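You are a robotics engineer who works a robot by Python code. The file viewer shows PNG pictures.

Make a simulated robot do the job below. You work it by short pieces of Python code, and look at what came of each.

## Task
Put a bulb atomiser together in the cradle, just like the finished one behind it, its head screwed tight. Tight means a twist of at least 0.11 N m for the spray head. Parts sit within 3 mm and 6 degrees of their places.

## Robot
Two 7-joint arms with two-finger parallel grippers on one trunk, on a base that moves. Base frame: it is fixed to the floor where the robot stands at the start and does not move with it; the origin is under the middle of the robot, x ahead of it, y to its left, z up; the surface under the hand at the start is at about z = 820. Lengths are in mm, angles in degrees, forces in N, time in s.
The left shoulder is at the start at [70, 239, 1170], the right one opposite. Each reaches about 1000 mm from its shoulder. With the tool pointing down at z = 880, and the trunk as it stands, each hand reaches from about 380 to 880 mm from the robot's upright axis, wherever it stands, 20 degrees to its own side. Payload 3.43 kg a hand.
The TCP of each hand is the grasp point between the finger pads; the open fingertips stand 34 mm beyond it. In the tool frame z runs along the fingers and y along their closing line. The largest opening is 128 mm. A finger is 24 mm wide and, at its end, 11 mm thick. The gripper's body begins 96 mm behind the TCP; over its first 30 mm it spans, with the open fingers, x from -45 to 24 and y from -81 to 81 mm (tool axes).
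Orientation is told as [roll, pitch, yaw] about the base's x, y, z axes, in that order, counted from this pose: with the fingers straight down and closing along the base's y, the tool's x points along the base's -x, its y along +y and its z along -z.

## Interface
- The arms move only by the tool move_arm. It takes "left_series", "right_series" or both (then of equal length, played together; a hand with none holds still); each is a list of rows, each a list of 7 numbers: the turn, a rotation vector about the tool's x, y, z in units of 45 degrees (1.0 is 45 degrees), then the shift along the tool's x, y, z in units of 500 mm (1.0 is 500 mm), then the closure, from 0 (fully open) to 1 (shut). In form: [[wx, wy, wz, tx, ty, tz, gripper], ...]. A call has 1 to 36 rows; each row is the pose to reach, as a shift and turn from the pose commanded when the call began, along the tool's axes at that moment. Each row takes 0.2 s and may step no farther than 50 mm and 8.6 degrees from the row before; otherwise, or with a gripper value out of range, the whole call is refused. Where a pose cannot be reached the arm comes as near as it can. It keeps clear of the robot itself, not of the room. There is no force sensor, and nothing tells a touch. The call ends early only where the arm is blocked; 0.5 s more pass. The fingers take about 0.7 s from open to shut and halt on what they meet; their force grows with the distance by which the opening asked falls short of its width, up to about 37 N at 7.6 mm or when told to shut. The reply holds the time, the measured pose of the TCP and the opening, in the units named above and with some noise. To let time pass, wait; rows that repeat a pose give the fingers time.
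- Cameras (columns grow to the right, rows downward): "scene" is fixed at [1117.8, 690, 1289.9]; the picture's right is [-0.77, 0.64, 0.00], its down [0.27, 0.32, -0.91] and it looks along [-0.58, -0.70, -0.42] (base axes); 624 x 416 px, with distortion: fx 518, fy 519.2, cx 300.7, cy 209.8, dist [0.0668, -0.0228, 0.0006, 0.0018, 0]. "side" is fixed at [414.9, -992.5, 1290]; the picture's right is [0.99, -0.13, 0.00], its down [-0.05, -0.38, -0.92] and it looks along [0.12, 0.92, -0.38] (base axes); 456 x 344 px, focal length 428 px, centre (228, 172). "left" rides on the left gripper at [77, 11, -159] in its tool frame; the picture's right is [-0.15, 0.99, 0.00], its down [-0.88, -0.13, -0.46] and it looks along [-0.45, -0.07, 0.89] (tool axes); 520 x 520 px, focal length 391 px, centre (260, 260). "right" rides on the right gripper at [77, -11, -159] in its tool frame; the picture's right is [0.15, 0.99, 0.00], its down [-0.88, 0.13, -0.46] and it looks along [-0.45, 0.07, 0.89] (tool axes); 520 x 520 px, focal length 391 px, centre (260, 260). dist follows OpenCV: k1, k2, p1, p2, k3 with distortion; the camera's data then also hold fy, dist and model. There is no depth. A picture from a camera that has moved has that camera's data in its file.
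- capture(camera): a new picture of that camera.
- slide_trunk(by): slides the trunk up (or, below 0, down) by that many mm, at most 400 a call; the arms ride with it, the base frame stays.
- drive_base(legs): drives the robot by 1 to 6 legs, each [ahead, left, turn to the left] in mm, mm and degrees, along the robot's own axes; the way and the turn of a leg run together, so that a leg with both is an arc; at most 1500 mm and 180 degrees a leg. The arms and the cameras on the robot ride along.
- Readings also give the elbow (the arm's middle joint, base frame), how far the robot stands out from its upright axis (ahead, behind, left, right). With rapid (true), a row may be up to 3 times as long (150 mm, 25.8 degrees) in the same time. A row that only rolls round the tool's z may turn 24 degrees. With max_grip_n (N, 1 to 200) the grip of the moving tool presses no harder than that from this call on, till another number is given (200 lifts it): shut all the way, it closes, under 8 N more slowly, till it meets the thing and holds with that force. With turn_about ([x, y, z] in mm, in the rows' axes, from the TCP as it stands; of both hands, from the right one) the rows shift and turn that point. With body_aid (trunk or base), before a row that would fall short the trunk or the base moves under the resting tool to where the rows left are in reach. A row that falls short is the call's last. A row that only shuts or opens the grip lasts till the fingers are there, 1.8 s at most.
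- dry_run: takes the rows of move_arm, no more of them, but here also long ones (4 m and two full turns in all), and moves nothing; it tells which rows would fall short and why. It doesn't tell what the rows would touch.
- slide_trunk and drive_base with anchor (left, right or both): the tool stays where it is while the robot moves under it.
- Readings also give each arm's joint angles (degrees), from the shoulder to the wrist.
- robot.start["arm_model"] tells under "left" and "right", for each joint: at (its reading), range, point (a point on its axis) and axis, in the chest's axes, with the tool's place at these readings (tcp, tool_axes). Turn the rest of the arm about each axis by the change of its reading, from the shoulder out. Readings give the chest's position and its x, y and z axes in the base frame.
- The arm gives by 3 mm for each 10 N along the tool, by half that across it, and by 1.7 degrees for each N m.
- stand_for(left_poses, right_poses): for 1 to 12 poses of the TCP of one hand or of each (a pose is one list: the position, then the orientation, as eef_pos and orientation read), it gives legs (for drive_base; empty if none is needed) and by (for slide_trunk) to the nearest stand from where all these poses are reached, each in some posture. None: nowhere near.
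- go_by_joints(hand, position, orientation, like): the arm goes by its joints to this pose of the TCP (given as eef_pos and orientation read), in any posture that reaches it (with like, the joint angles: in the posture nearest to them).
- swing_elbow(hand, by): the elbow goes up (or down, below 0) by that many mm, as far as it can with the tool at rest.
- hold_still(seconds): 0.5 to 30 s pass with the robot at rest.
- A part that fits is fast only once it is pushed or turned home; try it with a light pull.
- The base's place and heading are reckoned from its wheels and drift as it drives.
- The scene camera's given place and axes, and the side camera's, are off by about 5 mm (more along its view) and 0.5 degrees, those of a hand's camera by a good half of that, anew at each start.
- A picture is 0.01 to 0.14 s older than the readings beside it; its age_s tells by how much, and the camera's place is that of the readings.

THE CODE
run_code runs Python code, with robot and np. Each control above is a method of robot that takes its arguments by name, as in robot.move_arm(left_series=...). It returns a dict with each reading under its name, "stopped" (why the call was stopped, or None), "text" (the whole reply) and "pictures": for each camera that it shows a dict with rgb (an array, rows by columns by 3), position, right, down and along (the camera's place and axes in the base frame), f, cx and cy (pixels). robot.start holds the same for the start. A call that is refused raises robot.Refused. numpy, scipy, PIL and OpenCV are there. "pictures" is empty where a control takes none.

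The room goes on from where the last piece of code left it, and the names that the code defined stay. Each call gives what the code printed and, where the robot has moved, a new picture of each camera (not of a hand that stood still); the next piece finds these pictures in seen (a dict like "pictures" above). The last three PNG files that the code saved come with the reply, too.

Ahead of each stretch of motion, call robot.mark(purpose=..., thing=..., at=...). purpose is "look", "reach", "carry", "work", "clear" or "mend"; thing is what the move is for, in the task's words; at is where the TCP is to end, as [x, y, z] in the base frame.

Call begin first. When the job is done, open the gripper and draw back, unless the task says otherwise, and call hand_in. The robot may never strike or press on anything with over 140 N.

Request:
begin()

```text
The code runs in /workdir/runs/start0.
clock: 0.0
left_eef_pos: [494.2, 283.0, 1127.0]
left_orientation: [-0.1, 0.0, 0.2]
left_width: 128.0
left_joint angles: [95.5, 51.2, -63.9, 116.7, 107.9, -115.0, 70.3]
left_elbow: [360.1, 556.0, 1209.7]
right_eef_pos: [492.5, -172.7, 1085.8]
right_orientation: [0.1, 0.2, -0.1]
right_width: 127.6
right_joint angles: [90.1, 37.3, -63.4, 119.3, -76.3, 113.0, -95.3]
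right_elbow: [428.7, -478.1, 1182.4]
trunk travel left (down, up): [-650.0, 290.0]
robot x, y, heading: [0.2, 1.0, 0.2]
stands out: [545.0, 299.0, 637.0, 557.0]
chest position: [4.7, 1.2, 1169.6]
chest axes: [[1.0, 0.0, -0.004], [0.0, 1.0, -0.0004], [0.004, 0.0004, 1.0]]
at 0 s; pictures: scene, right, left, side
```

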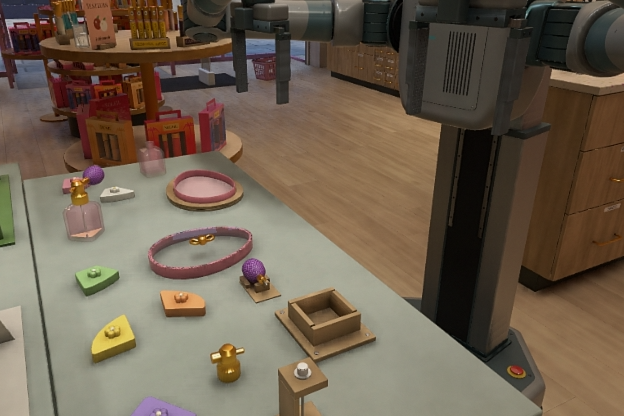

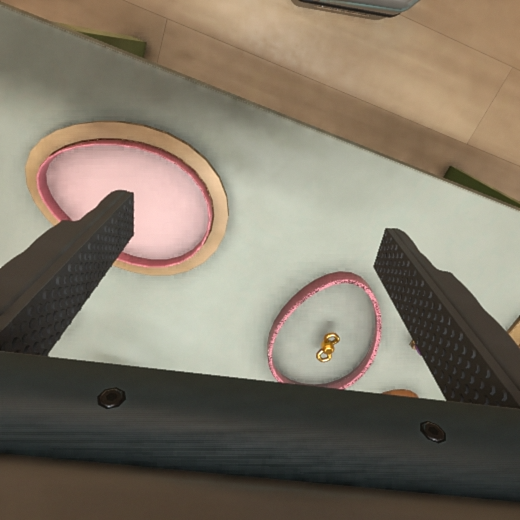

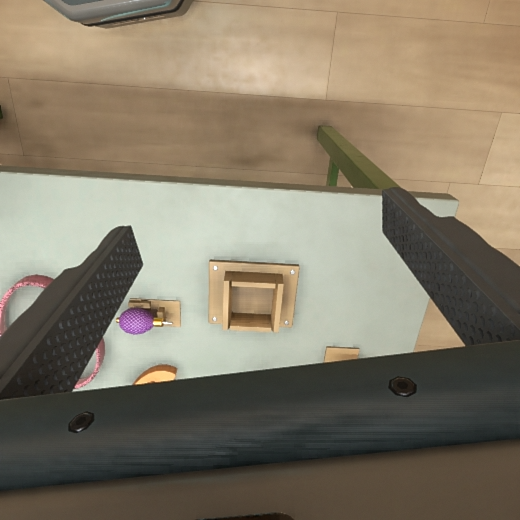

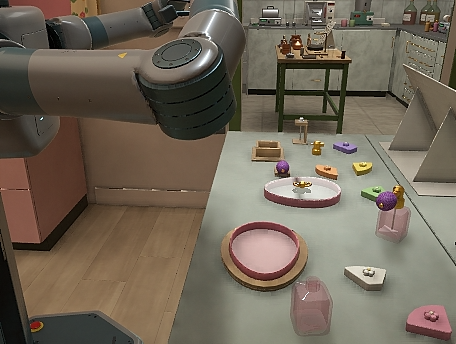

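```python
from PIL import Image
import cv2
print(robot.start.keys())
for k,v in robot.start.items():
    if k not in('pictures','text'): print(k, v)
P=robot.start['pictures']
for k,v in P.items():
    print(k,{a:b for a,b in v.items() if a!='rgb'})
def up(img,box,s,name):
    im=Image.fromarray(img).crop(box); im=im.resize((im.width*s,im.height*s),Image.BICUBIC); im.save(name)
up(P['scene']['rgb'],(0,130,400,416),3,'a.png')
up(P['side']['rgb'],(200,100,456,344),4,'b.png')
up(P['left']['rgb'],(80,230,400,400),4,'c.png')
```

```text
dict_keys(['stopped', 'text', 'clock', 'left_eef_pos', 'left_orientation', 'left_width', 'left_joint angles', 'left_elbow', 'right_eef_pos', 'right_orientation', 'right_width', 'right_joint angles', 'right_elbow', 'trunk travel left (down, up)', 'robot x, y, heading', 'stands out', 'chest position', 'chest axes', 'pictures', 'arm_model'])
stopped None
clock 0.0
left_eef_pos [494.2, 283.0, 1127.0]
left_orientation [-0.1, 0.0, 0.2]
left_width 128.0
left_joint angles [95.5, 51.2, -63.9, 116.7, 107.9, -115.0, 70.3]
left_elbow [360.1, 556.0, 1209.7]
right_eef_pos [492.5, -172.7, 1085.8]
right_orientation [0.1, 0.2, -0.1]
right_width 127.6
right_joint angles [90.1, 37.3, -63.4, 119.3, -76.3, 113.0, -95.3]
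right_elbow [428.7, -478.1, 1182.4]
trunk travel left (down, up) [-650.0, 290.0]
robot x, y, heading [0.2, 1.0, 0.2]
stands out [545.0, 299.0, 637.0, 557.0]
chest position [4.7, 1.2, 1169.6]
chest axes [[1.0, 0.0, -0.004], [0.0, 1.0, -0.0004], [0.004, 0.0004, 1.0]]
arm_model {'left': {'at': [95.55, 51.24, -63.85, 116.66, 107.91, -115.04, 70.33], 'range': [[-66.0, 170.0], [-23.0, 147.0], [-147.0, 147.0], [2.0, 144.0], [-164.0, 164.0], [-115.0, 115.0], [-172.0, 172.0]], 'point': [[65.4, 162.8, 0.7], [65.4, 238.9, 0.7], [145.4, 339.2, 8.9], [353.5, 554.7, 44.4], [413.9, 477.4, 99.6], [483.3, 282.3, 197.2], [483.7, 282.3, 142.2]], 'axis': [[0.0, -1.0, -0.0004], [-0.1006, -0.0004, 0.9949], [-0.6229, -0.7798, -0.0633], [0.4322, -0.2755, -0.8586], [-0.3033, 0.8523, -0.4262], [-0.941, -0.3384, -0.007], [-0.0076, 0.0007, 1.0]], 'slides': [False, False, False, False, False, False, False], 'tcp': [485.1, 282.1, -38.8], 'tool_axes': [[-1.0, -0.0018, -0.0076], [-0.0018, 1.0, -0.0007], [0.0076, -0.0007, -1.0]]}, 'right': {'at': [90.12, 37.34, -63.44, 119.28, -76.32, 112.96, -95.27], 'range': [[-66.0, 170.0], [-23.0, 147.0], [-147.0, 147.0], [2.0, 144.0], [-164.0, 164.0], [-115.0, 115.0], [-172.0, 172.0]], 'point': [[65.4, -163.8, 0.6], [65.4, -239.9, 0.5], [167.5, -317.9, 1.1], [423.6, -476.5, 17.2], [463.7, -383.7, 66.6], [482.5, -173.9, 156.1], [482.9, -173.9, 101.1]], 'axis': [[0.0, -1.0, -0.0004], [0.006, 0.0004, -1.0], [0.7951, -0.6065, 0.0045], [-0.2765, -0.3558, 0.8927], [0.0821, 0.9168, 0.3909], [-0.9957, 0.0921, -0.0069], [0.007, 0.0003, -1.0]], 'slides': [False, False, False, False, False, False, False], 'tcp': [484.1, -173.8, -79.9], 'tool_axes': [[-1.0, 0.0003, -0.007], [0.0003, 1.0, 0.0003], [0.007, 0.0003, -1.0]]}}
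scene {'position': array([1117.8,  690. , 1289.9]), 'right': array([-0.7678,  0.6407,  0.    ]), 'down': array([ 0.2686,  0.322 , -0.9078]), 'along': array([-0.5816, -0.6971, -0.4193]), 'f': 518.0, 'cx': 300.7, 'cy': 209.8, 'fy': 519.2, 'dist': array([ 0.0668, -0.0228,  0.0006,  0.0018,  0.    ]), 'model': 'radial', 'age_s': 0.017}
right {'position': array([ 414.6, -183.9, 1244.4]), 'right': array([-0.1447,  0.9895, -0.001 ]), 'down': array([0.8811, 0.1293, 0.4549]), 'along': array([ 0.4503,  0.065 , -0.8905]), 'f': 391.0, 'cx': 260.0, 'cy': 260.0, 'age_s': 0.04}
left {'position': array([ 417.4,  295.5, 1284.7]), 'right': array([ 0.1451,  0.9894, -0.0023]), 'down': array([ 0.8811, -0.1281,  0.4553]), 'along': array([ 0.4501, -0.0681, -0.8904]), 'f': 391.0, 'cx': 260.0, 'cy': 260.0, 'age_s': 0.047}
side {'position': array([ 414.9, -992.5, 1290. ]), 'right': array([ 0.9915, -0.1301,  0.    ]), 'down': array([-0.0497, -0.379 , -0.9241]), 'along': array([ 0.1202,  0.9162, -0.3822]), 'f': 428.3, 'cx': 228.0, 'cy': 172.0, 'age_s': 0.024}
at 0 s; pictures: a.png, b.png, c.png
```

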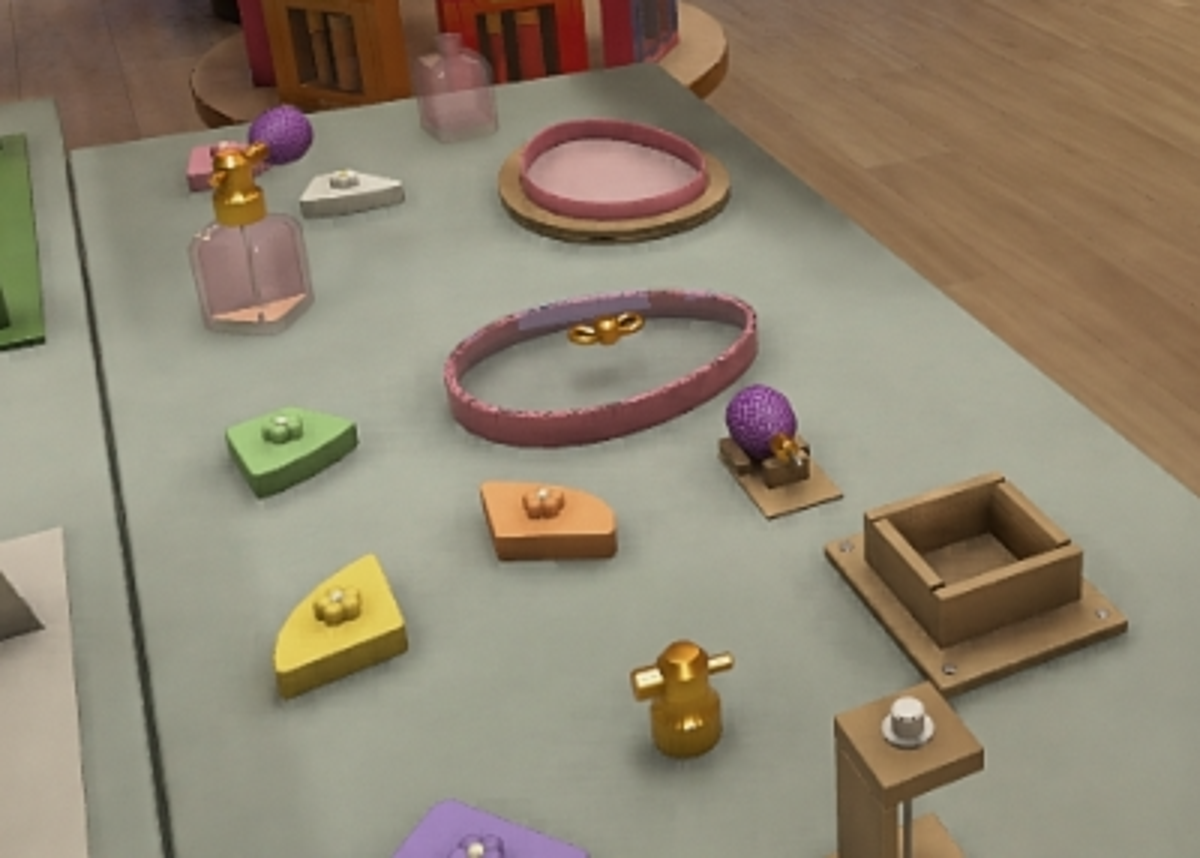

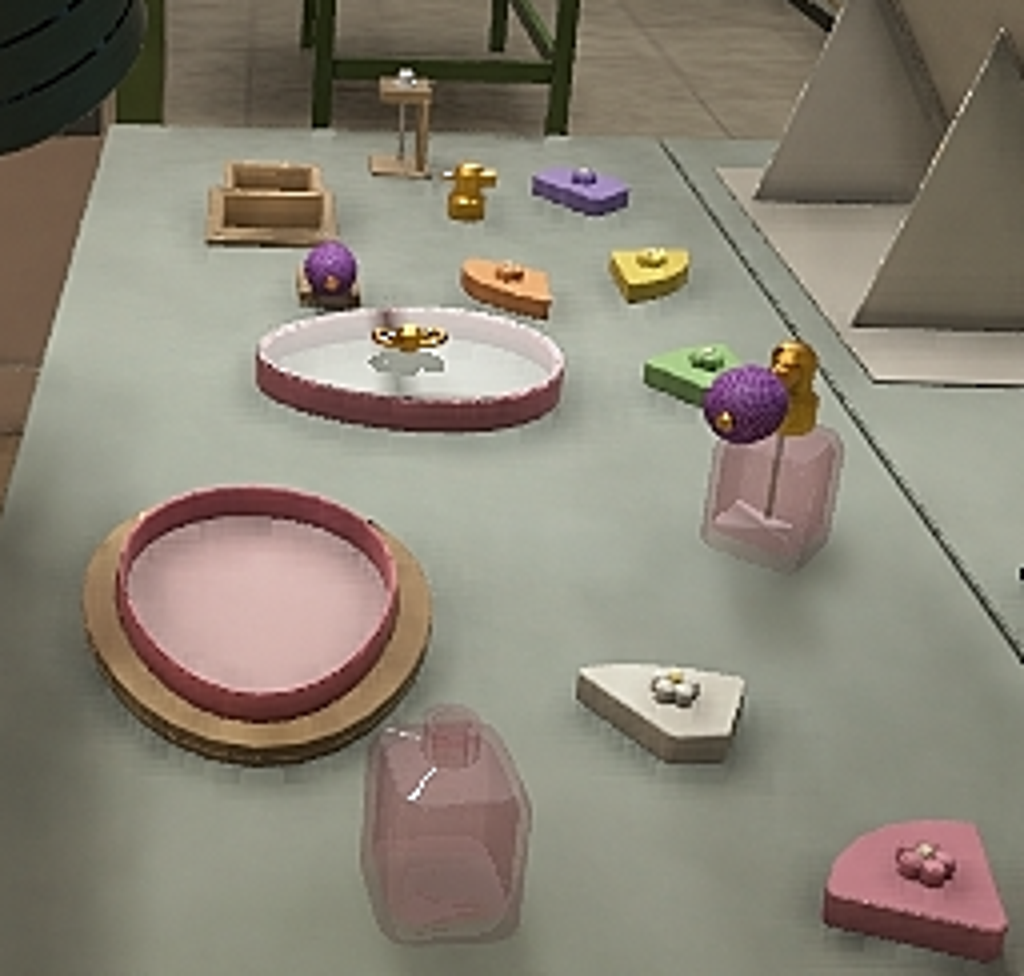

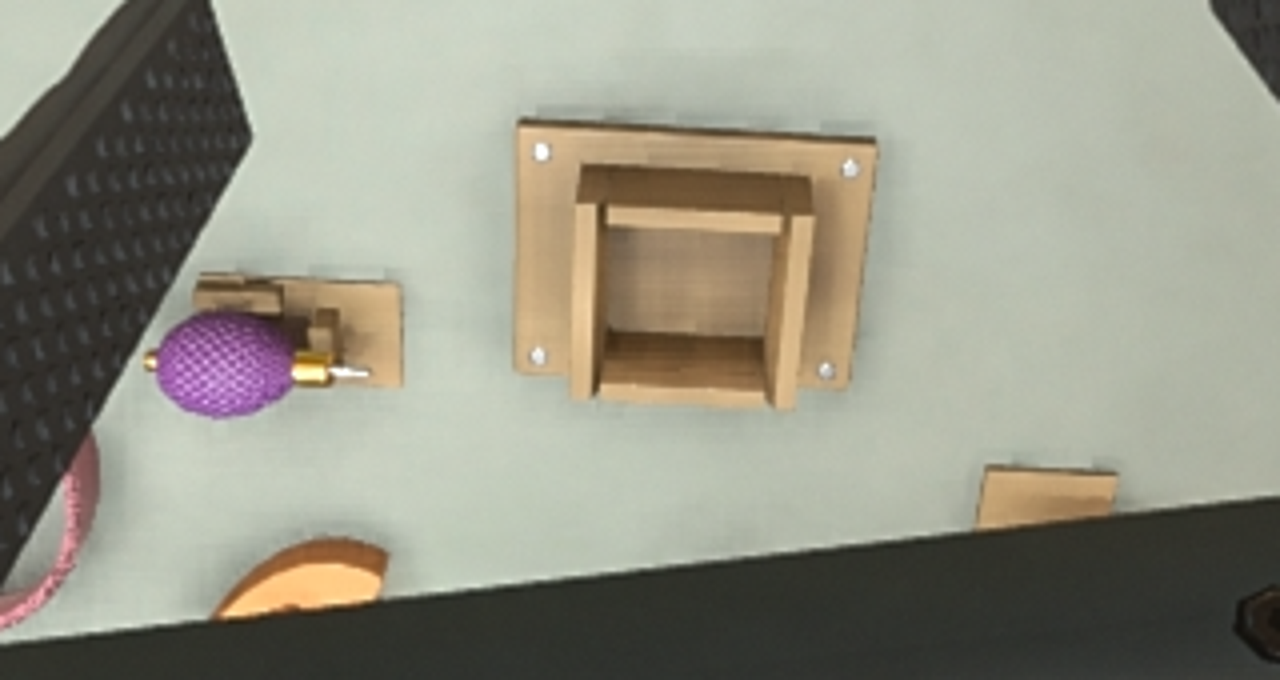

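```python
from scipy.spatial.transform import Rotation as Rot
def ray(c,u,v):
    fy=c.get('fy',c['f'])
    x=(u-c['cx'])/c['f']; y=(v-c['cy'])/fy
    if 'dist' in c:
        K=np.array([[c['f'],0,c['cx']],[0,fy,c['cy']],[0,0,1.]])
        x,y=cv2.undistortPoints(np.array([[[u,v]]],float),K,np.array(c['dist'],float))[0,0]
    d=np.array(c['along'])+x*np.array(c['right'])+y*np.array(c['down'])
    return np.array(c['position'],float), d/np.linalg.norm(d)
def onz(c,u,v,z):
    o,d=ray(c,u,v); return o+d*(z-o[2])/d[2]
def proj(c,p):
    p=np.array(p,float)-c['position']
    x=p@c['right']/(p@c['along']); y=p@c['down']/(p@c['along'])
    if 'dist' in c:
        k1,k2,p1,p2,k3=c['dist']; r2=x*x+y*y; s=1+k1*r2+k2*r2*r2
        x,y=x*s+2*p1*x*y+p2*(r2+2*x*x), y*s+p1*(r2+2*y*y)+2*p2*x*y
    return np.array([c['cx']+c['f']*x, c['cy']+c.get('fy',c['f'])*y])
def tri(*obs):
    A=np.zeros((3,3));b=np.zeros(3);rs=[]
    for c,u,v in obs:
        o,d=ray(c,u,v); M=np.eye(3)-np.outer(d,d); A+=M;b+=M@o;rs.append((o,M))
    p=np.linalg.solve(A,b)
    return p.round(1),[round(float(np.linalg.norm(M@(p-o))),1) for o,M in rs]
def crop(img,box,s,name=None,grid=10):
    im=Image.fromarray(img).crop(box); im=im.resize((im.width*s,im.height*s),Image.BICUBIC)
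    from PIL import ImageDraw
    d=ImageDraw.Draw(im)
    for x in range(-(-box[0]//grid)*grid,box[2],grid):
        X=(x-box[0]+.5)*s; d.line([X,0,X,8],fill=(255,255,0)); d.text((X+2,8),str(x),fill=(255,255,0))
    for y in range(-(-box[1]//grid)*grid,box[3],grid):
        Y=(y-box[1]+.5)*s; d.line([0,Y,8,Y],fill=(255,255,0)); d.text((10,Y-4),str(y),fill=(255,255,0))
    if name: im.save(name)
    return im
def avg(cam,n=8):
    ims=[];c=None
    for i in range(n):
        c=robot.capture(camera=cam)['pictures'][cam]; ims.append(c['rgb'].astype(float))
    c=dict(c); c['rgb']=np.clip(np.mean(ims,0),0,255).astype(np.uint8); return c
S0=avg('scene');D0=avg('side');L0=avg('left');R0=avg('right')
print(robot.capture(camera='left')['text'])
crop(S0['rgb'],(50,130,180,250),8,'a.png')
crop(S0['rgb'],(195,245,385,416),6,'b.png')
crop(D0['rgb'],(280,170,430,344),6,'c.png')
```

```text
taken
at 0 s; pictures: a.png, b.png, c.png
```

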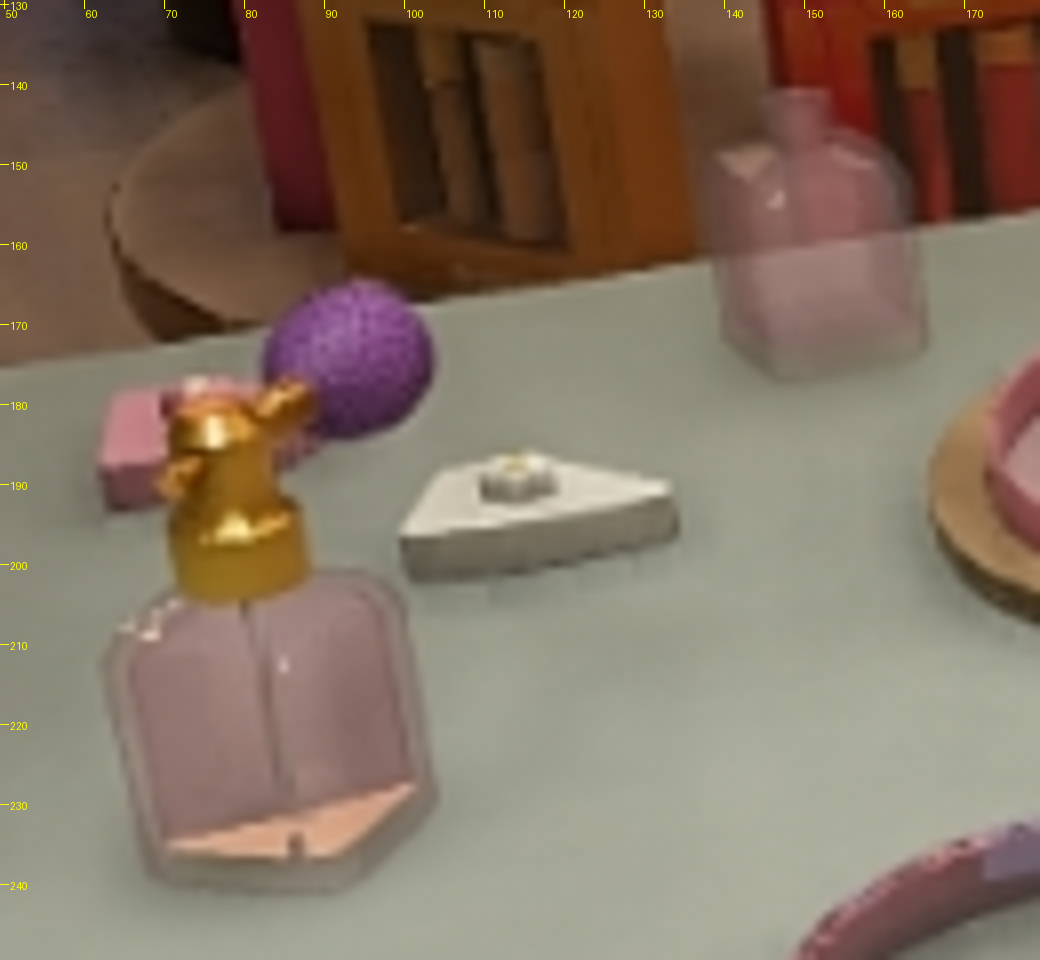

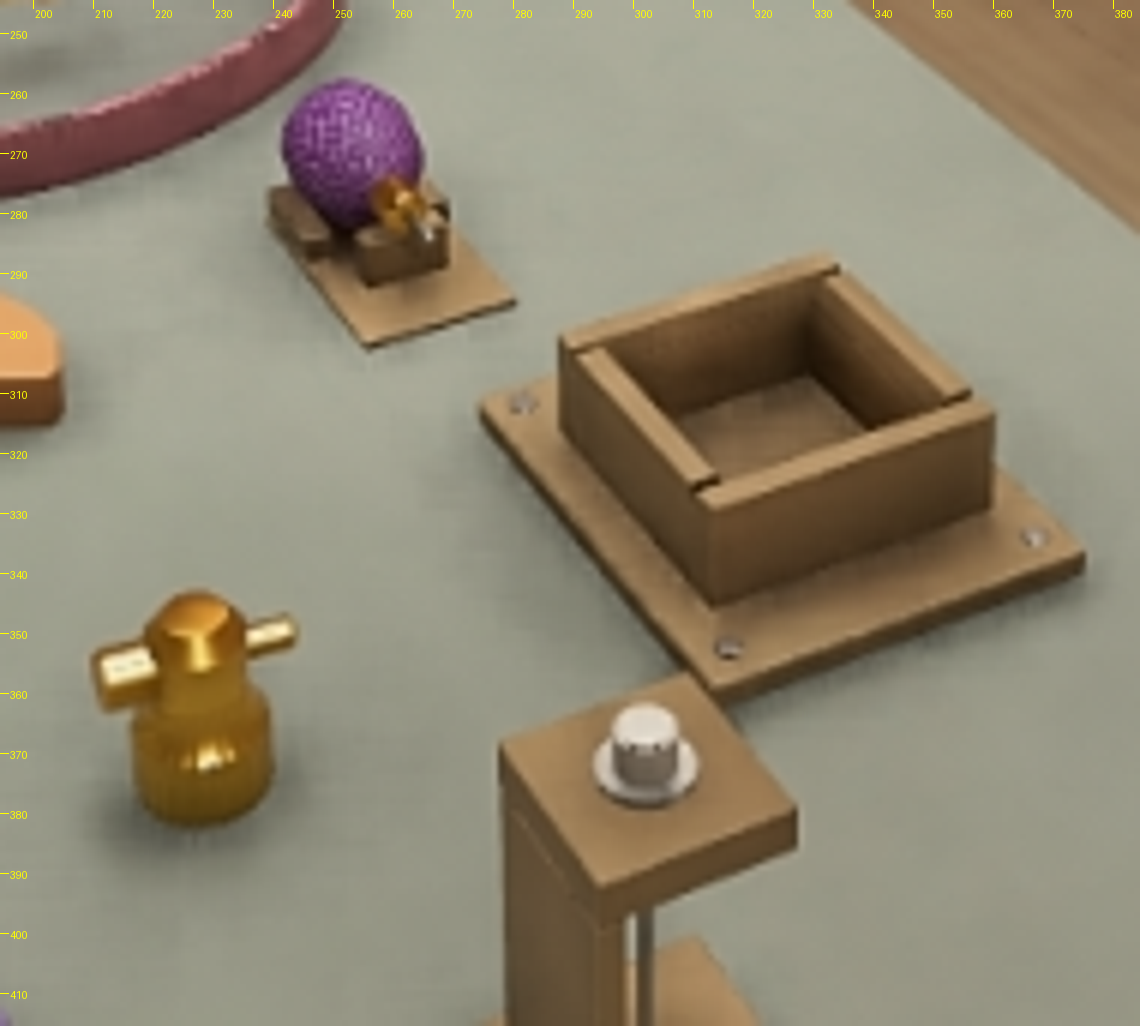

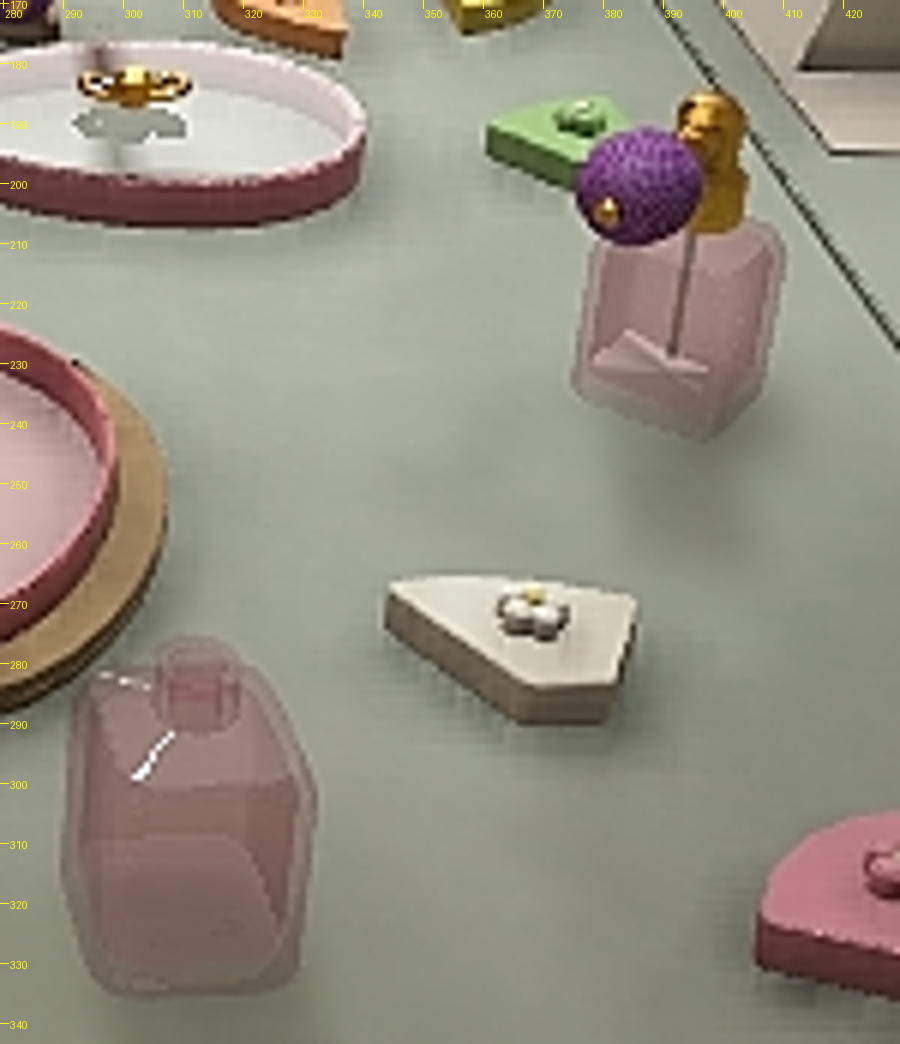

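```python
crop(D0['rgb'],(240,108,340,188),11,'a.png',5)
crop(L0['rgb'],(200,250,310,345),10,'b.png',5)
crop(L0['rgb'],(105,285,195,345),12,'c.png',5)
```

```text
at 0 s; pictures: a.png, b.png, c.png
```

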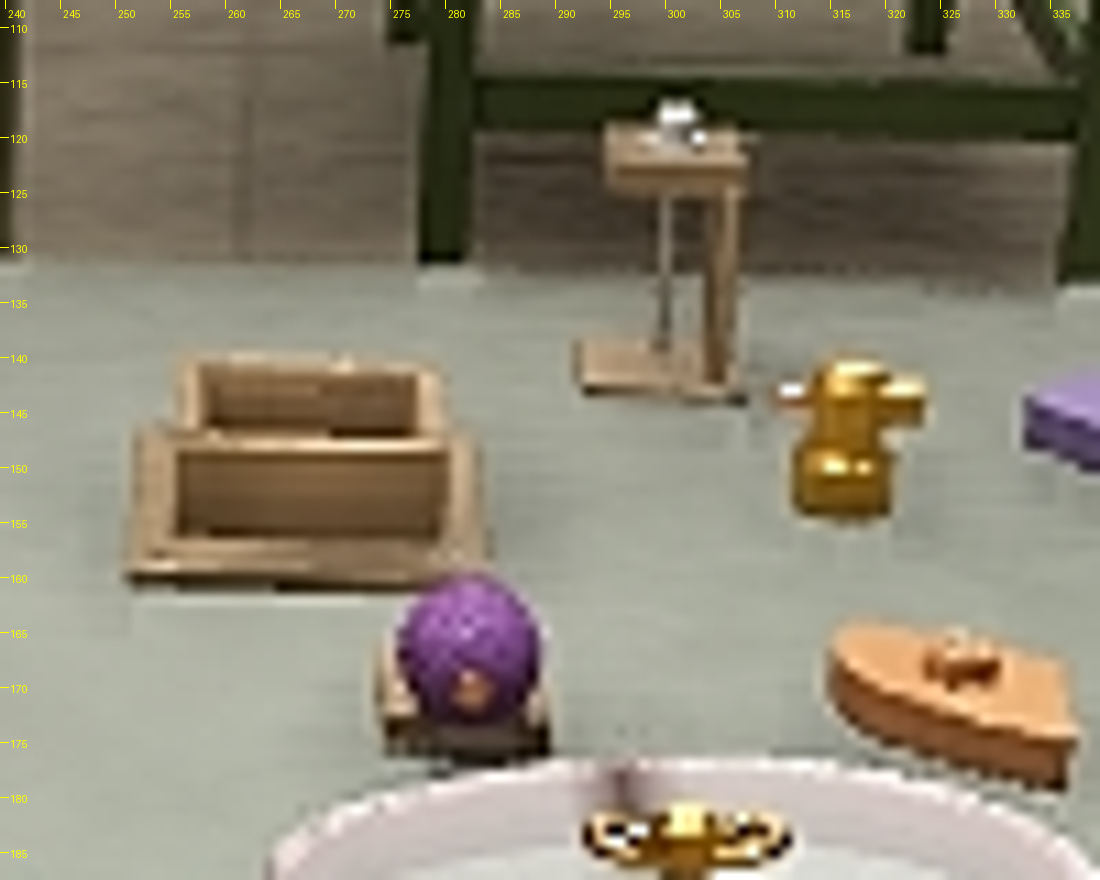

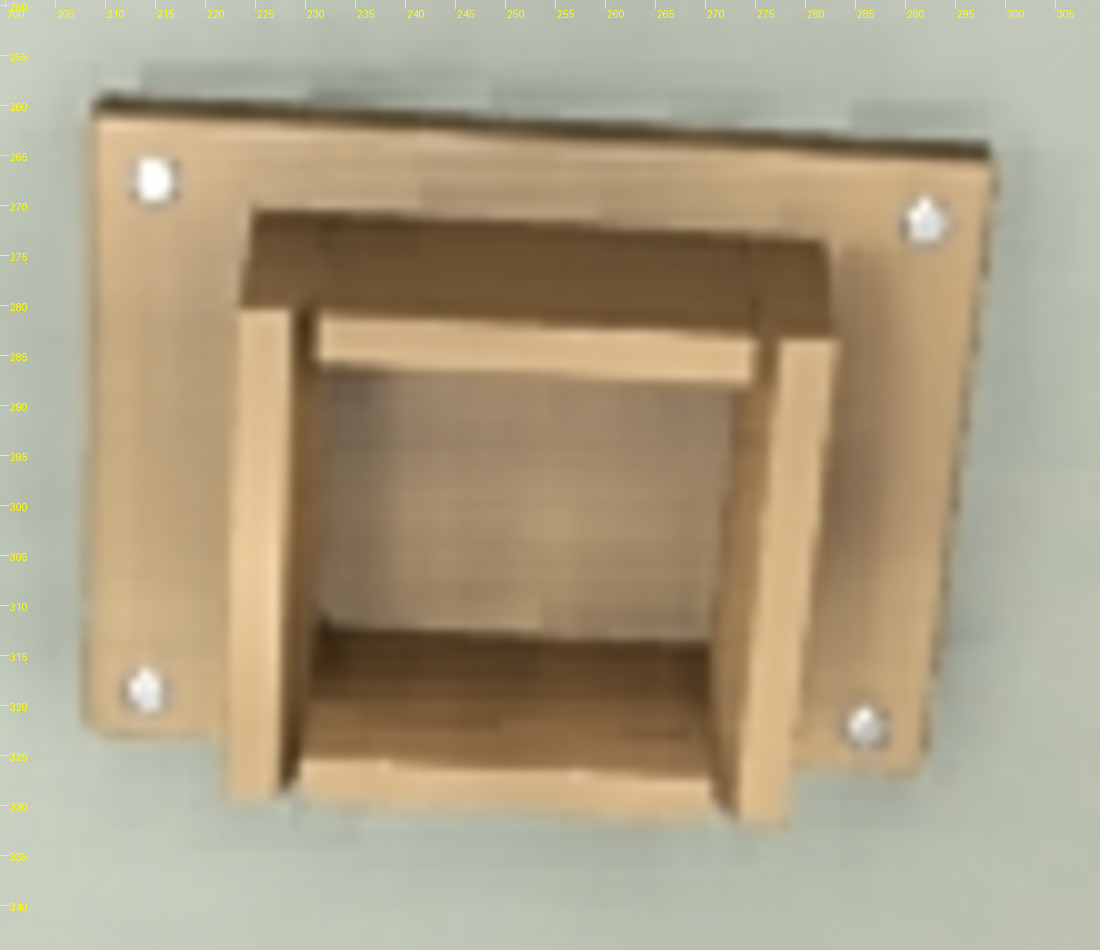

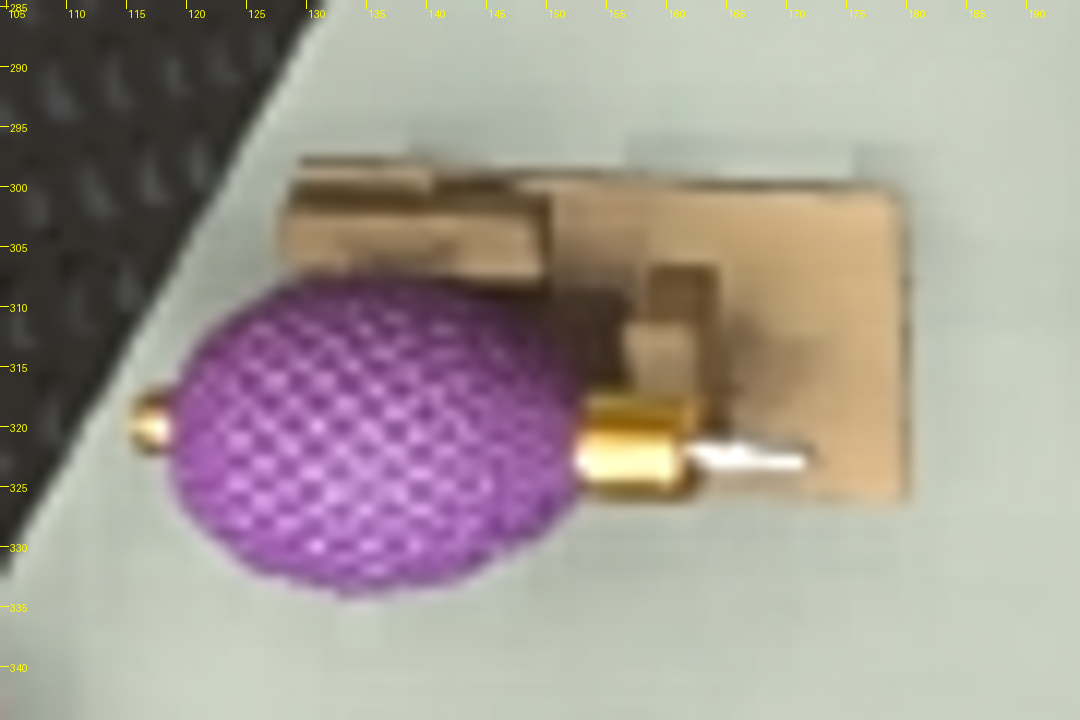

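```python
print('screw +x-y',tri((L0,214,318.4),(S0,281.7,311.7)))
print('screw +x+y',tri((L0,285.9,322),(S0,316,352.3)))
print('screw -x+y',tri((L0,292,271.5),(S0,366.8,334)))
print('wall +x-y',tri((L0,221.8,329.3),(S0,287.5,300.5),(D0,280.3,147.8)))
print('wall +x+y',tri((L0,278.3,332),(S0,313.3,329),(D0,279.5,141)))
print('wall -x+y',tri((L0,283.2,283.4),(S0,360.3,313),(D0,256,140)))
print('wall -x-y',tri((L0,223.4,280.3),(S0,331.5,286.5),(D0,255.5,147.5)))
print('bulb',tri((L0,135.7,320.7),(S0,253.2,270),(D0,282.2,166.2)))
print('spig',tri((L0,171.7,322.8),(S0,266.3,283.5)))
print('bulb tail',tri((L0,116.5,320),(D0,282.3,170)))
print('head top',tri((S0,227.3,346.5),(D0,317,141)))
print('head nozzle',tri((S0,243,349.5),(D0,310,143.5)))
print('head socket',tri((S0,210.8,358),(D0,323.5,144.2)))
print('tube top',tri((S0,302,364.8),(D0,301,117.3)))
print('tube flange',tri((S0,302,372),(D0,300.7,120.5)))
print('bottle neck top',tri((S0,149,141.5),(D0,313,279)))
print('fin bulb',tri((S0,93,174.3),(D0,386,200.3)))
print('fin top',tri((S0,75.8,180),(D0,398,186.5)))
print('fin tube bottom',tri((S0,86.4,236),(D0,391,231)))
print('white', tri((S0,114,187.3),(D0,368.5,268.5)))
print('bow', tri((S0,202.3,239.3),(D0,302,183),(R0,328.5,347.5)))
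```

```text
screw +x-y (array([730.8, 182.3, 828.7]), [0.3, 0.3])
screw +x+y (array([751.2, 282.5, 829.2]), [0.3, 0.3])
screw -x+y (array([671.4, 299.6, 829. ]), [0.8, 0.8])
wall +x-y (array([730.6, 198.3, 860.2]), [2.6, 2.9, 3.3])
wall +x+y (array([746. , 271.7, 858.9]), [1.4, 1.2, 1.5])
wall -x+y (array([672.3, 287.1, 859.4]), [2.5, 1.9, 2.5])
wall -x-y (array([657.1, 213.3, 859.7]), [2.7, 2.7, 2.9])
bulb (array([708.4,  81.5, 847.8]), [2.4, 3.4, 3.3])
spig (array([718.2, 127.4, 845.4]), [0.3, 0.3])
bulb tail (array([700.5,  56.1, 850. ]), [0.8, 0.8])
head top (array([857.9, 237.3, 866.8]), [0.4, 0.4])
head nozzle (array([838.9, 244.2, 856.9]), [1.2, 1.2])
head socket (array([878.4, 232. , 857.1]), [0.8, 0.8])
tube top (array([839.6, 359.6, 910.7]), [0.7, 0.7])
tube flange (array([838.9, 358.7, 899.9]), [0.6, 0.6])
bottle neck top (array([ 610.2, -494.8,  905.1]), [4.5, 4.5])
fin bulb (array([ 815.7, -298.6,  925.5]), [3.2, 3.2])
fin top (array([ 858.5, -261. ,  935.5]), [3.5, 3.5])
fin tube bottom (array([ 863.7, -250.8,  826.1]), [1.7, 1.7])
white (array([ 744.4, -402.1,  847.3]), [3.8, 3.8])
bow (array([725.3, -50.8, 854.5]), [2.9, 2.9, 2.5])
at 0 s; pictures: none, as the robot has not moved
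```

```python
for c,pts in((L0,[(0,172),(200,181),(458,199)]),(R0,[(0,4),(260,103),(519,209)]),(S0,[(219,152),(300,215),(540,410)]),(D0,[(227,132),(169,343)])):
    print([onz(c,u,v,820).round(0) for u,v in pts])
print('base front',[onz(L0,110,25,z).round(0) for z in (100,200,300)],[onz(R0,370,18,z).round(0) for z in (100,200,300)])
print('leg',onz(L0,323,128,0).round(0), onz(R0,146,50,0).round(0),onz(R0,447,170,0).round(0))
print('bottle side',[onz(D0,u,v,820).round(1) for u,v in[(294,335),(328,334),(289.5,312)]])
print('bottle scene',[onz(S0,u,v,820).round(1) for u,v in[(140,171.5),(147,177.3),(165.5,173.5)]])
print('fin side',[onz(D0,u,v,820).round(1) for u,v in[(374.5,234.5),(398,243),(409,231)]])
print('fin scene',[onz(S0,u,v,820).round(1) for u,v in[(68,239.5),(93,241.5),(104.5,230)]])
print('cradle inner top',[onz(L0,u,v,859.5).round(1) for u,v in[(231,285.6),(274.6,287.8),(271,327.2),(229.3,325.4)]])
print('cradle outer top',[onz(L0,u,v,859.5).round(1) for u,v in[(223.4,280.3),(283.2,283.4),(278.3,332),(221.8,329.3)]])
print('cradle wall in top',[onz(L0,u,v,859.5).round(1) for u,v in[(228.7,280.5),(277.6,283.2),(273.2,331.7),(227,329.3)]])
print('floor',[onz(L0,u,v,827).round(1) for u,v in[(232.5,312.2),(270.5,314)]])
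print('outer bottom',[onz(L0,u,v,827).round(1) for u,v in[(224.8,270.5),(282,273.6)]])
crop(D0['rgb'],(280,268,340,344),14,'a.png',5)
crop(S0['rgb'],(130,135,175,185),20,'b.png',5)
crop(D0['rgb'],(365,180,420,250),14,'c.png',5)
```

```text
[array([490., -31., 820.]), array([536., 204., 820.]), array([604., 514., 820.])]
[array([ 404., -426.,  820.]), array([ 453., -179.,  820.]), array([522., 130., 820.])]
[array([ 394., -541.,  820.]), array([484., -72., 820.]), array([608., 513., 820.])]
[array([610., 519., 820.]), array([ 392., -503.,  820.])]
base front [array([280., -82., 100.]), array([291., -50., 200.]), array([303., -18., 300.])] [array([282.,  73., 100.]), array([294.,  51., 200.]), array([305.,  28., 300.])]
leg [634. 461.   0.] [ 436. -505.    0.] [637. 452.   0.]
bottle side [array([ 577.6, -511. ,  820. ]), array([ 628.7, -515.6,  820. ]), array([ 584.1, -461.1,  820. ])]
bottle scene [array([ 632.4, -534.1,  820. ]), array([ 636.5, -484.4,  820. ]), array([ 589.1, -479.7,  820. ])]
fin side [array([ 825.9, -250.4,  820. ]), array([ 858.7, -288.7,  820. ]), array([ 906. , -246.2,  820. ])]
fin scene [array([ 893.1, -272.5,  820. ]), array([ 860.1, -234.1,  820. ]), array([ 825.6, -267.5,  820. ])]
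cradle inner top [array([663. , 221.4, 859.5]), array([674.2, 275.5, 859.5]), array([734.4, 262.9, 859.5]), array([723.5, 208.2, 859.5])]
cradle outer top [array([654. , 213.4, 859.5]), array([669.3, 287.1, 859.5]), array([743.8, 271.6, 859.5]), array([728.4, 197. , 859.5])]
cradle wall in top [array([655.3, 219.9, 859.5]), array([668. , 280.2, 859.5]), array([742.3, 264.8, 859.5]), array([729.4, 203.9, 859.5])]
floor [array([725. , 210.1, 827. ]), array([735.8, 262.7, 827. ])]
outer bottom [array([657.6, 211.8, 827. ]), array([673.2, 286.7, 827. ])]
at 0 s; pictures: a.png, b.png, c.png
```

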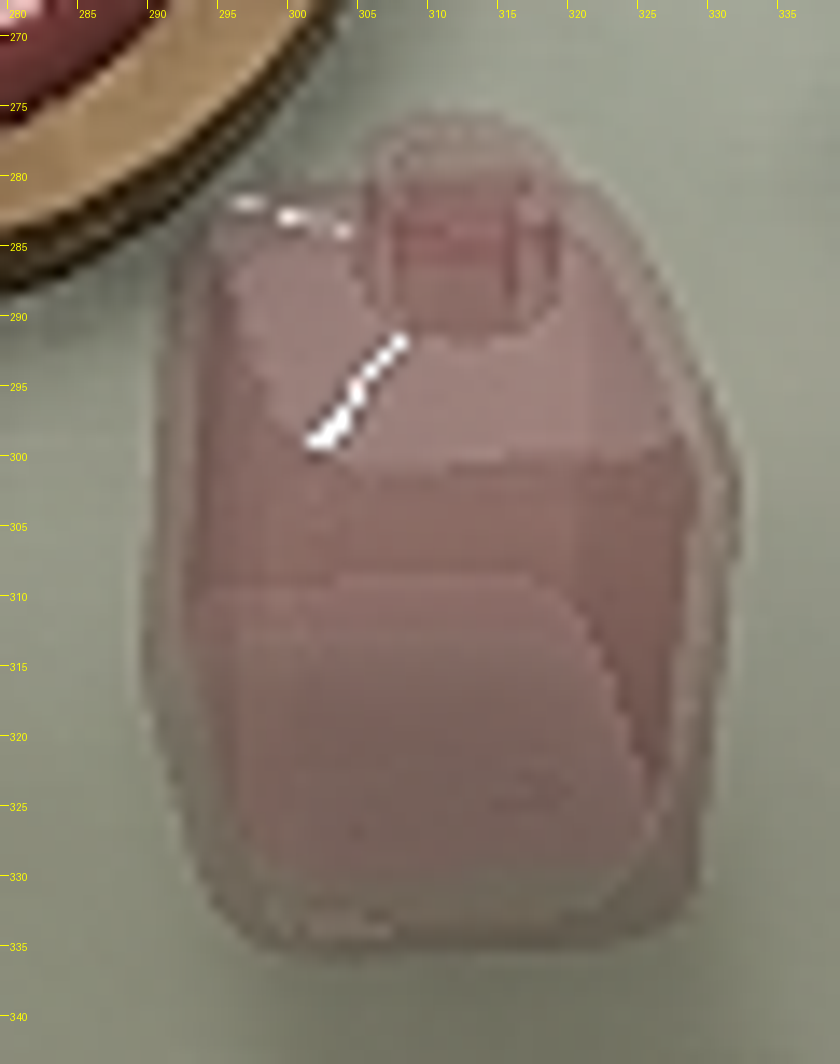

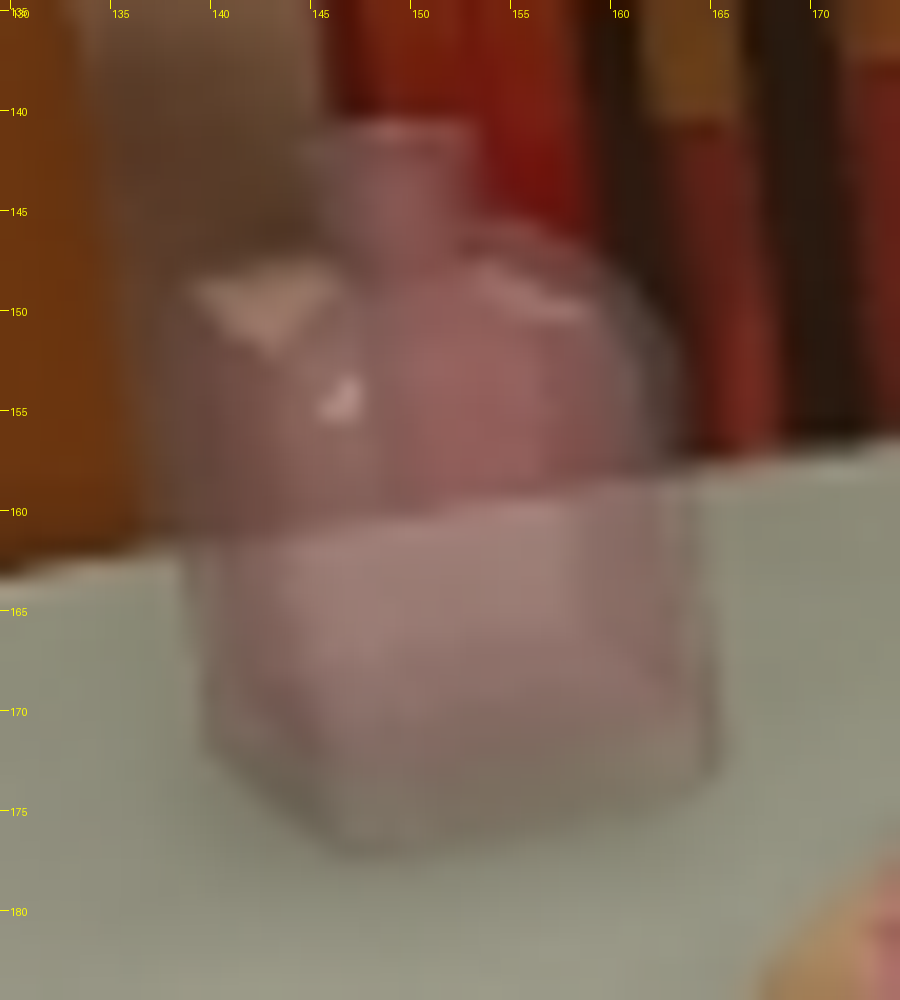

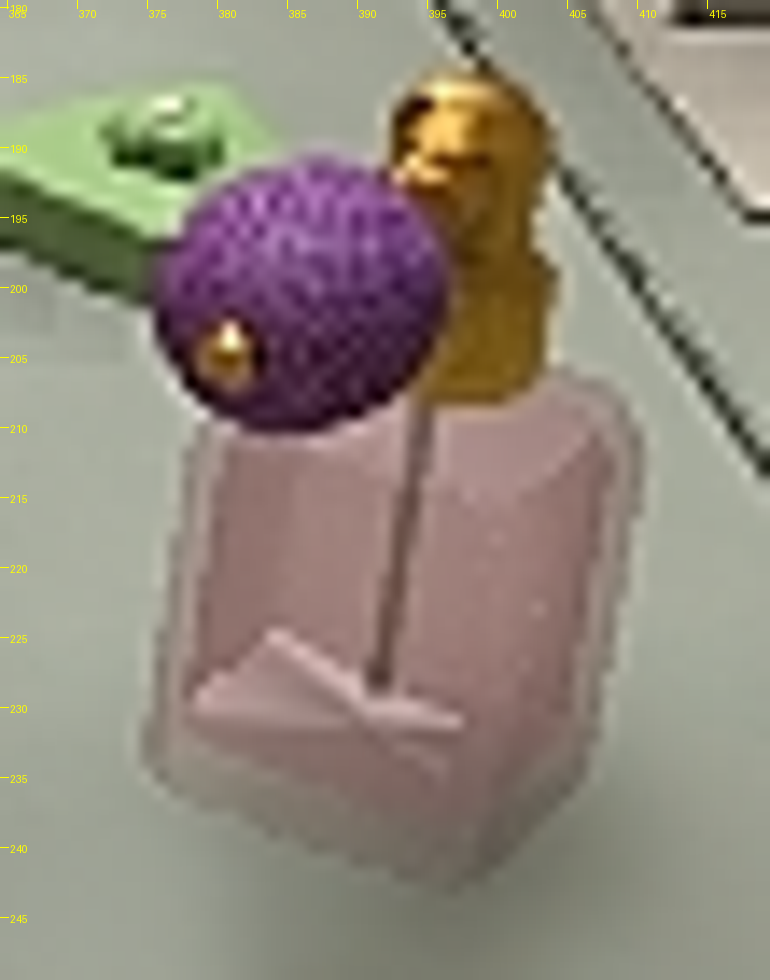

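```python
r=robot.capture(camera='left'); print(r.keys())
ps=[];al=[]
for i in range(10):
    c=robot.capture(camera='left')['pictures']['left']; ps.append(c['position']); al.append(c['along'])
print(np.mean(ps,0),np.std(ps,0),np.mean(al,0),np.std(al,0))
print(robot.stand_for(left_poses=[[839,359,936,0,0,0],[839,359,1030,0,0,0],[858,237,857,0,0,75],[701,242,1040,0,0,0],[701,242,930,0,0,90],[701,242,930,0,0,-90]],right_poses=[[610,-495,890,0,0,-5],[701,242,900,0,0,-12],[701,242,960,0,0,-12]]))
print(robot.stand_for(left_poses=[[839,359,936,0,0,0],[839,359,1030,0,0,0],[858,237,857,0,0,75]]))
print(robot.stand_for(right_poses=[[610,-495,890,0,0,-5],[701,242,900,0,0,-12],[701,242,960,0,0,-12]]))
```

```text
dict_keys(['stopped', 'text', 'taken', 'pictures'])
[ 417.4  295.5 1284.7] [0.00000000e+00 0.00000000e+00 2.27373675e-13] [ 0.4501 -0.0681 -0.8904] [5.55111512e-17 1.38777878e-17 1.11022302e-16]
{'stopped': None, 'text': 'legs: [[225.0, 150.0, 0.0]]\nby: 0.0', 'legs': [[225.0, 150.0, 0.0]], 'by': 0.0, 'pictures': {}}
{'stopped': None, 'text': 'legs: [[225.0, 0.0, 0.0]]\nby: 0.0', 'legs': [[225.0, 0.0, 0.0]], 'by': 0.0, 'pictures': {}}
{'stopped': None, 'text': 'legs: [[150.0, 150.0, 0.0]]\nby: 0.0', 'legs': [[150.0, 150.0, 0.0]], 'by': 0.0, 'pictures': {}}
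at 0 s; pictures: scene, side
```

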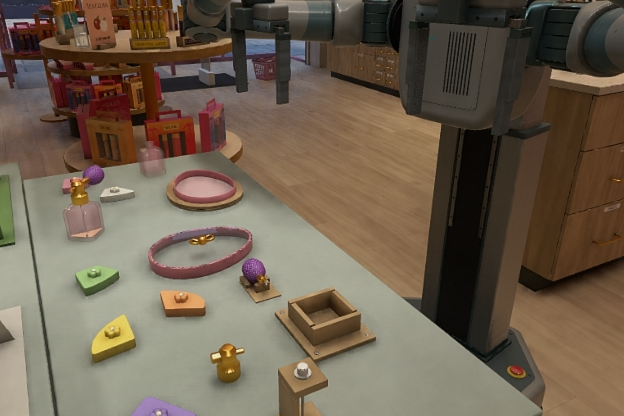

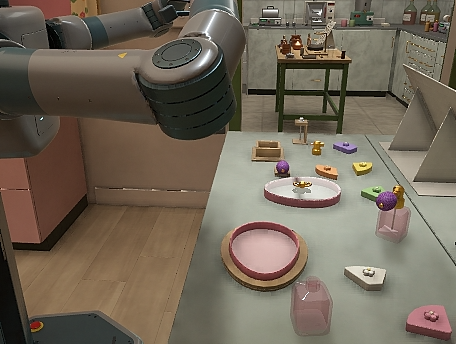

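```python
from scipy.optimize import least_squares
AM=robot.start['arm_model']
R00=np.diag([-1.,1,-1])
def Rof(o): return Rot.from_euler('xyz',o,degrees=True).as_matrix()@R00
def oof(R): return Rot.from_matrix(R@R00).as_euler('xyz',degrees=True)
def fk(h,q):
    m=AM[h]; R=np.eye(3); t=np.zeros(3); pts=[]
    for i in range(7):
        a=np.array(m['axis'][i]);a=a/np.linalg.norm(a);p=np.array(m['point'][i])
        pts.append(R@p+t)
        Ri=Rot.from_rotvec(a*np.radians(q[i]-m['at'][i])).as_matrix()
        t=t+R@(p-Ri@p); R=R@Ri
    return R@np.array(m['tcp'])+t, R@np.array(m['tool_axes']).T, pts
def ik(h,p,R,q0,stand=(0,0,0),dz=0,w=0.02):
    Rb=Rot.from_euler('z',stand[2],degrees=True).as_matrix()
    pc=Rb.T@(np.array(p,float)-[stand[0],stand[1],0])-[4.7,0,1169.6+dz]; Rc=Rb.T@R
    lo,hi=np.array(AM[h]['range']).T
    q0=np.clip(q0,lo+.01,hi-.01)
    def f(q):
        pp,RR,_=fk(h,q)
        return np.r_[pp-pc,np.degrees(Rot.from_matrix(RR@Rc.T).as_rotvec())*5,w*(q-q0)]
    s=least_squares(f,q0,bounds=(lo,hi)); return s.x.round(0),round(float(np.linalg.norm(s.fun[:6])),1)
for st in[(150,100,0),(180,100,-12),(200,150,-12),(170,60,-6)]:
    print(st)
    for h,p,y in[('left',[839,359,936],0),('left',[839,359,1030],0),('left',[858,237,857],-17),('left',[701,242,1040],0),('left',[701,242,930],90),('left',[708,81,875],-102),('right',[610,-495,890],-5),('right',[701,242,900],-12),('right',[701,242,900],78),('right',[701,242,960],-12),('right',[708,81,875],-102)]:
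        print('  ',h,p,y,*ik(h,p,Rof([0,0,y]),np.array(AM[h]['at']),st))
```

```text
(150, 100, 0)
   left [839, 359, 936] 0 [ 83.  37. -78.  83.  83. -97.  45.] 0.0
   left [839, 359, 1030] 0 [  90.   36.  -75.   81.   88. -105.   45.] 0.0
   left [858, 237, 857] -17 [ 79.  23. -83.  75.  80. -90.  34.] 0.0
   left [701, 242, 1040] 0 [  89.   33.  -72.  109.   95. -107.   77.] 0.0
   left [701, 242, 930] 90 [  76.   34.  -72.  111.   83. -103.  165.] 0.0
   left [708, 81, 875] -102 [ 80.  14. -86.  98.  81. -93. -19.] 0.0
   right [610, -495, 890] -5 [  72.   86.  -78.  104.  -93.   85. -157.] 0.0
   right [701, 242, 900] -12 [  79.   -3.  -82.   84. -101.   98.  -83.] 0.0
   right [701, 242, 900] 78 [  84.   -2.  -88.   84.  -96.   91. -172.] 0.0
   right [701, 242, 960] -12 [ 84.  -3. -79.  84. -97. 101. -82.] 0.0
   right [708, 81, 875] -102 [  68.   17.  -70.  102. -108.  106.    1.] 0.0
(180, 100, -12)
   left [839, 359, 936] 0 [ 79.  58. -74. 101.  85. -97.  53.] 0.0
   left [839, 359, 1030] 0 [  87.   57.  -70.   99.   91. -107.   54.] 0.0
   left [858, 237, 857] -17 [ 75.  44. -79.  95.  79. -91.  45.] 0.0
   left [701, 242, 1040] 0 [  88.   50.  -68.  124.  100. -107.   87.] 0.0
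   left [701, 242, 930] 90 [ 128.   38. -144.  127.  101.  -52.  172.] 0.1
   left [708, 81, 875] -102 [ 77.  29. -84. 114.  80. -94.  -6.] 0.0
   right [610, -495, 890] -5 [  72.   71.  -74.  102.  -96.   91. -157.] 0.0
   right [701, 242, 900] -12 [  80.  -16.  -84.   78. -101.   96.  -87.] 0.0
   right [701, 242, 900] 78 [  90.  -16.  -96.   81.  -90.   84. -172.] 11.8
   right [701, 242, 960] -12 [ 85. -17. -81.  78. -96.  99. -86.] 0.0
   right [708, 81, 875] -102 [  70.    3.  -74.   97. -109.  106.   -2.] 0.0
(200, 150, -12)
   left [839, 359, 936] 0 [ 78.  55. -74. 105.  85. -98.  62.] 0.0
   left [839, 359, 1030] 0 [  87.   53.  -70.  104.   92. -107.   62.] 0.0
   left [858, 237, 857] -17 [ 75.  39. -80.  97.  79. -92.  51.] 0.0
   left [701, 242, 1040] 0 [  89.   43.  -70.  125.  101. -106.   96.] 0.0
   left [701, 242, 930] 90 [ 131.   27. -147.  126.  109.  -44.  172.] 11.6
   left [708, 81, 875] -102 [ 78.  23. -85. 112.  80. -95.  -2.] 0.0
   right [610, -495, 890] -5 [  72.   74.  -74.   97.  -95.   89. -165.] 0.0
   right [701, 242, 900] -12 [  79.   -9.  -83.   90. -101.   98.  -83.] 0.0
   right [701, 242, 900] 78 [  83.   -9.  -88.   90.  -97.   93. -172.] 0.0
   right [701, 242, 960] -12 [ 84.  -9. -80.  90. -96. 101. -82.] 0.0
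   right [708, 81, 875] -102 [  68.   10.  -73.  105. -108.  107.   -2.] 0.0
(170, 60, -6)
   left [839, 359, 936] 0 [ 80.  52. -75.  93.  84. -98.  46.] 0.0
   left [839, 359, 1030] 0 [  88.   51.  -72.   91.   89. -106.   46.] 0.0
   left [858, 237, 857] -17 [ 76.  38. -80.  88.  80. -91.  37.] 0.0
   left [701, 242, 1040] 0 [  87.   47.  -69.  119.   98. -108.   79.] 0.0
   left [701, 242, 930] 90 [  75.   48.  -71.  121.   85. -102.  167.] 0.0
   left [708, 81, 875] -102 [ 78.  27. -84. 111.  80. -94. -13.] 0.0
   right [610, -495, 890] -5 [  71.   77.  -75.  109.  -95.   88. -150.] 0.0
   right [701, 242, 900] -12 [  80.  -15.  -84.   75. -101.   96.  -85.] 0.0
   right [701, 242, 900] 78 [  89.  -14.  -95.   77.  -90.   85. -172.] 6.6
   right [701, 242, 960] -12 [ 86. -15. -81.  75. -97.  99. -84.] 0.0
   right [708, 81, 875] -102 [  69.    5.  -73.   96. -109.  106.    1.] 0.0
at 0 s; pictures: none, as the robot has not moved
```

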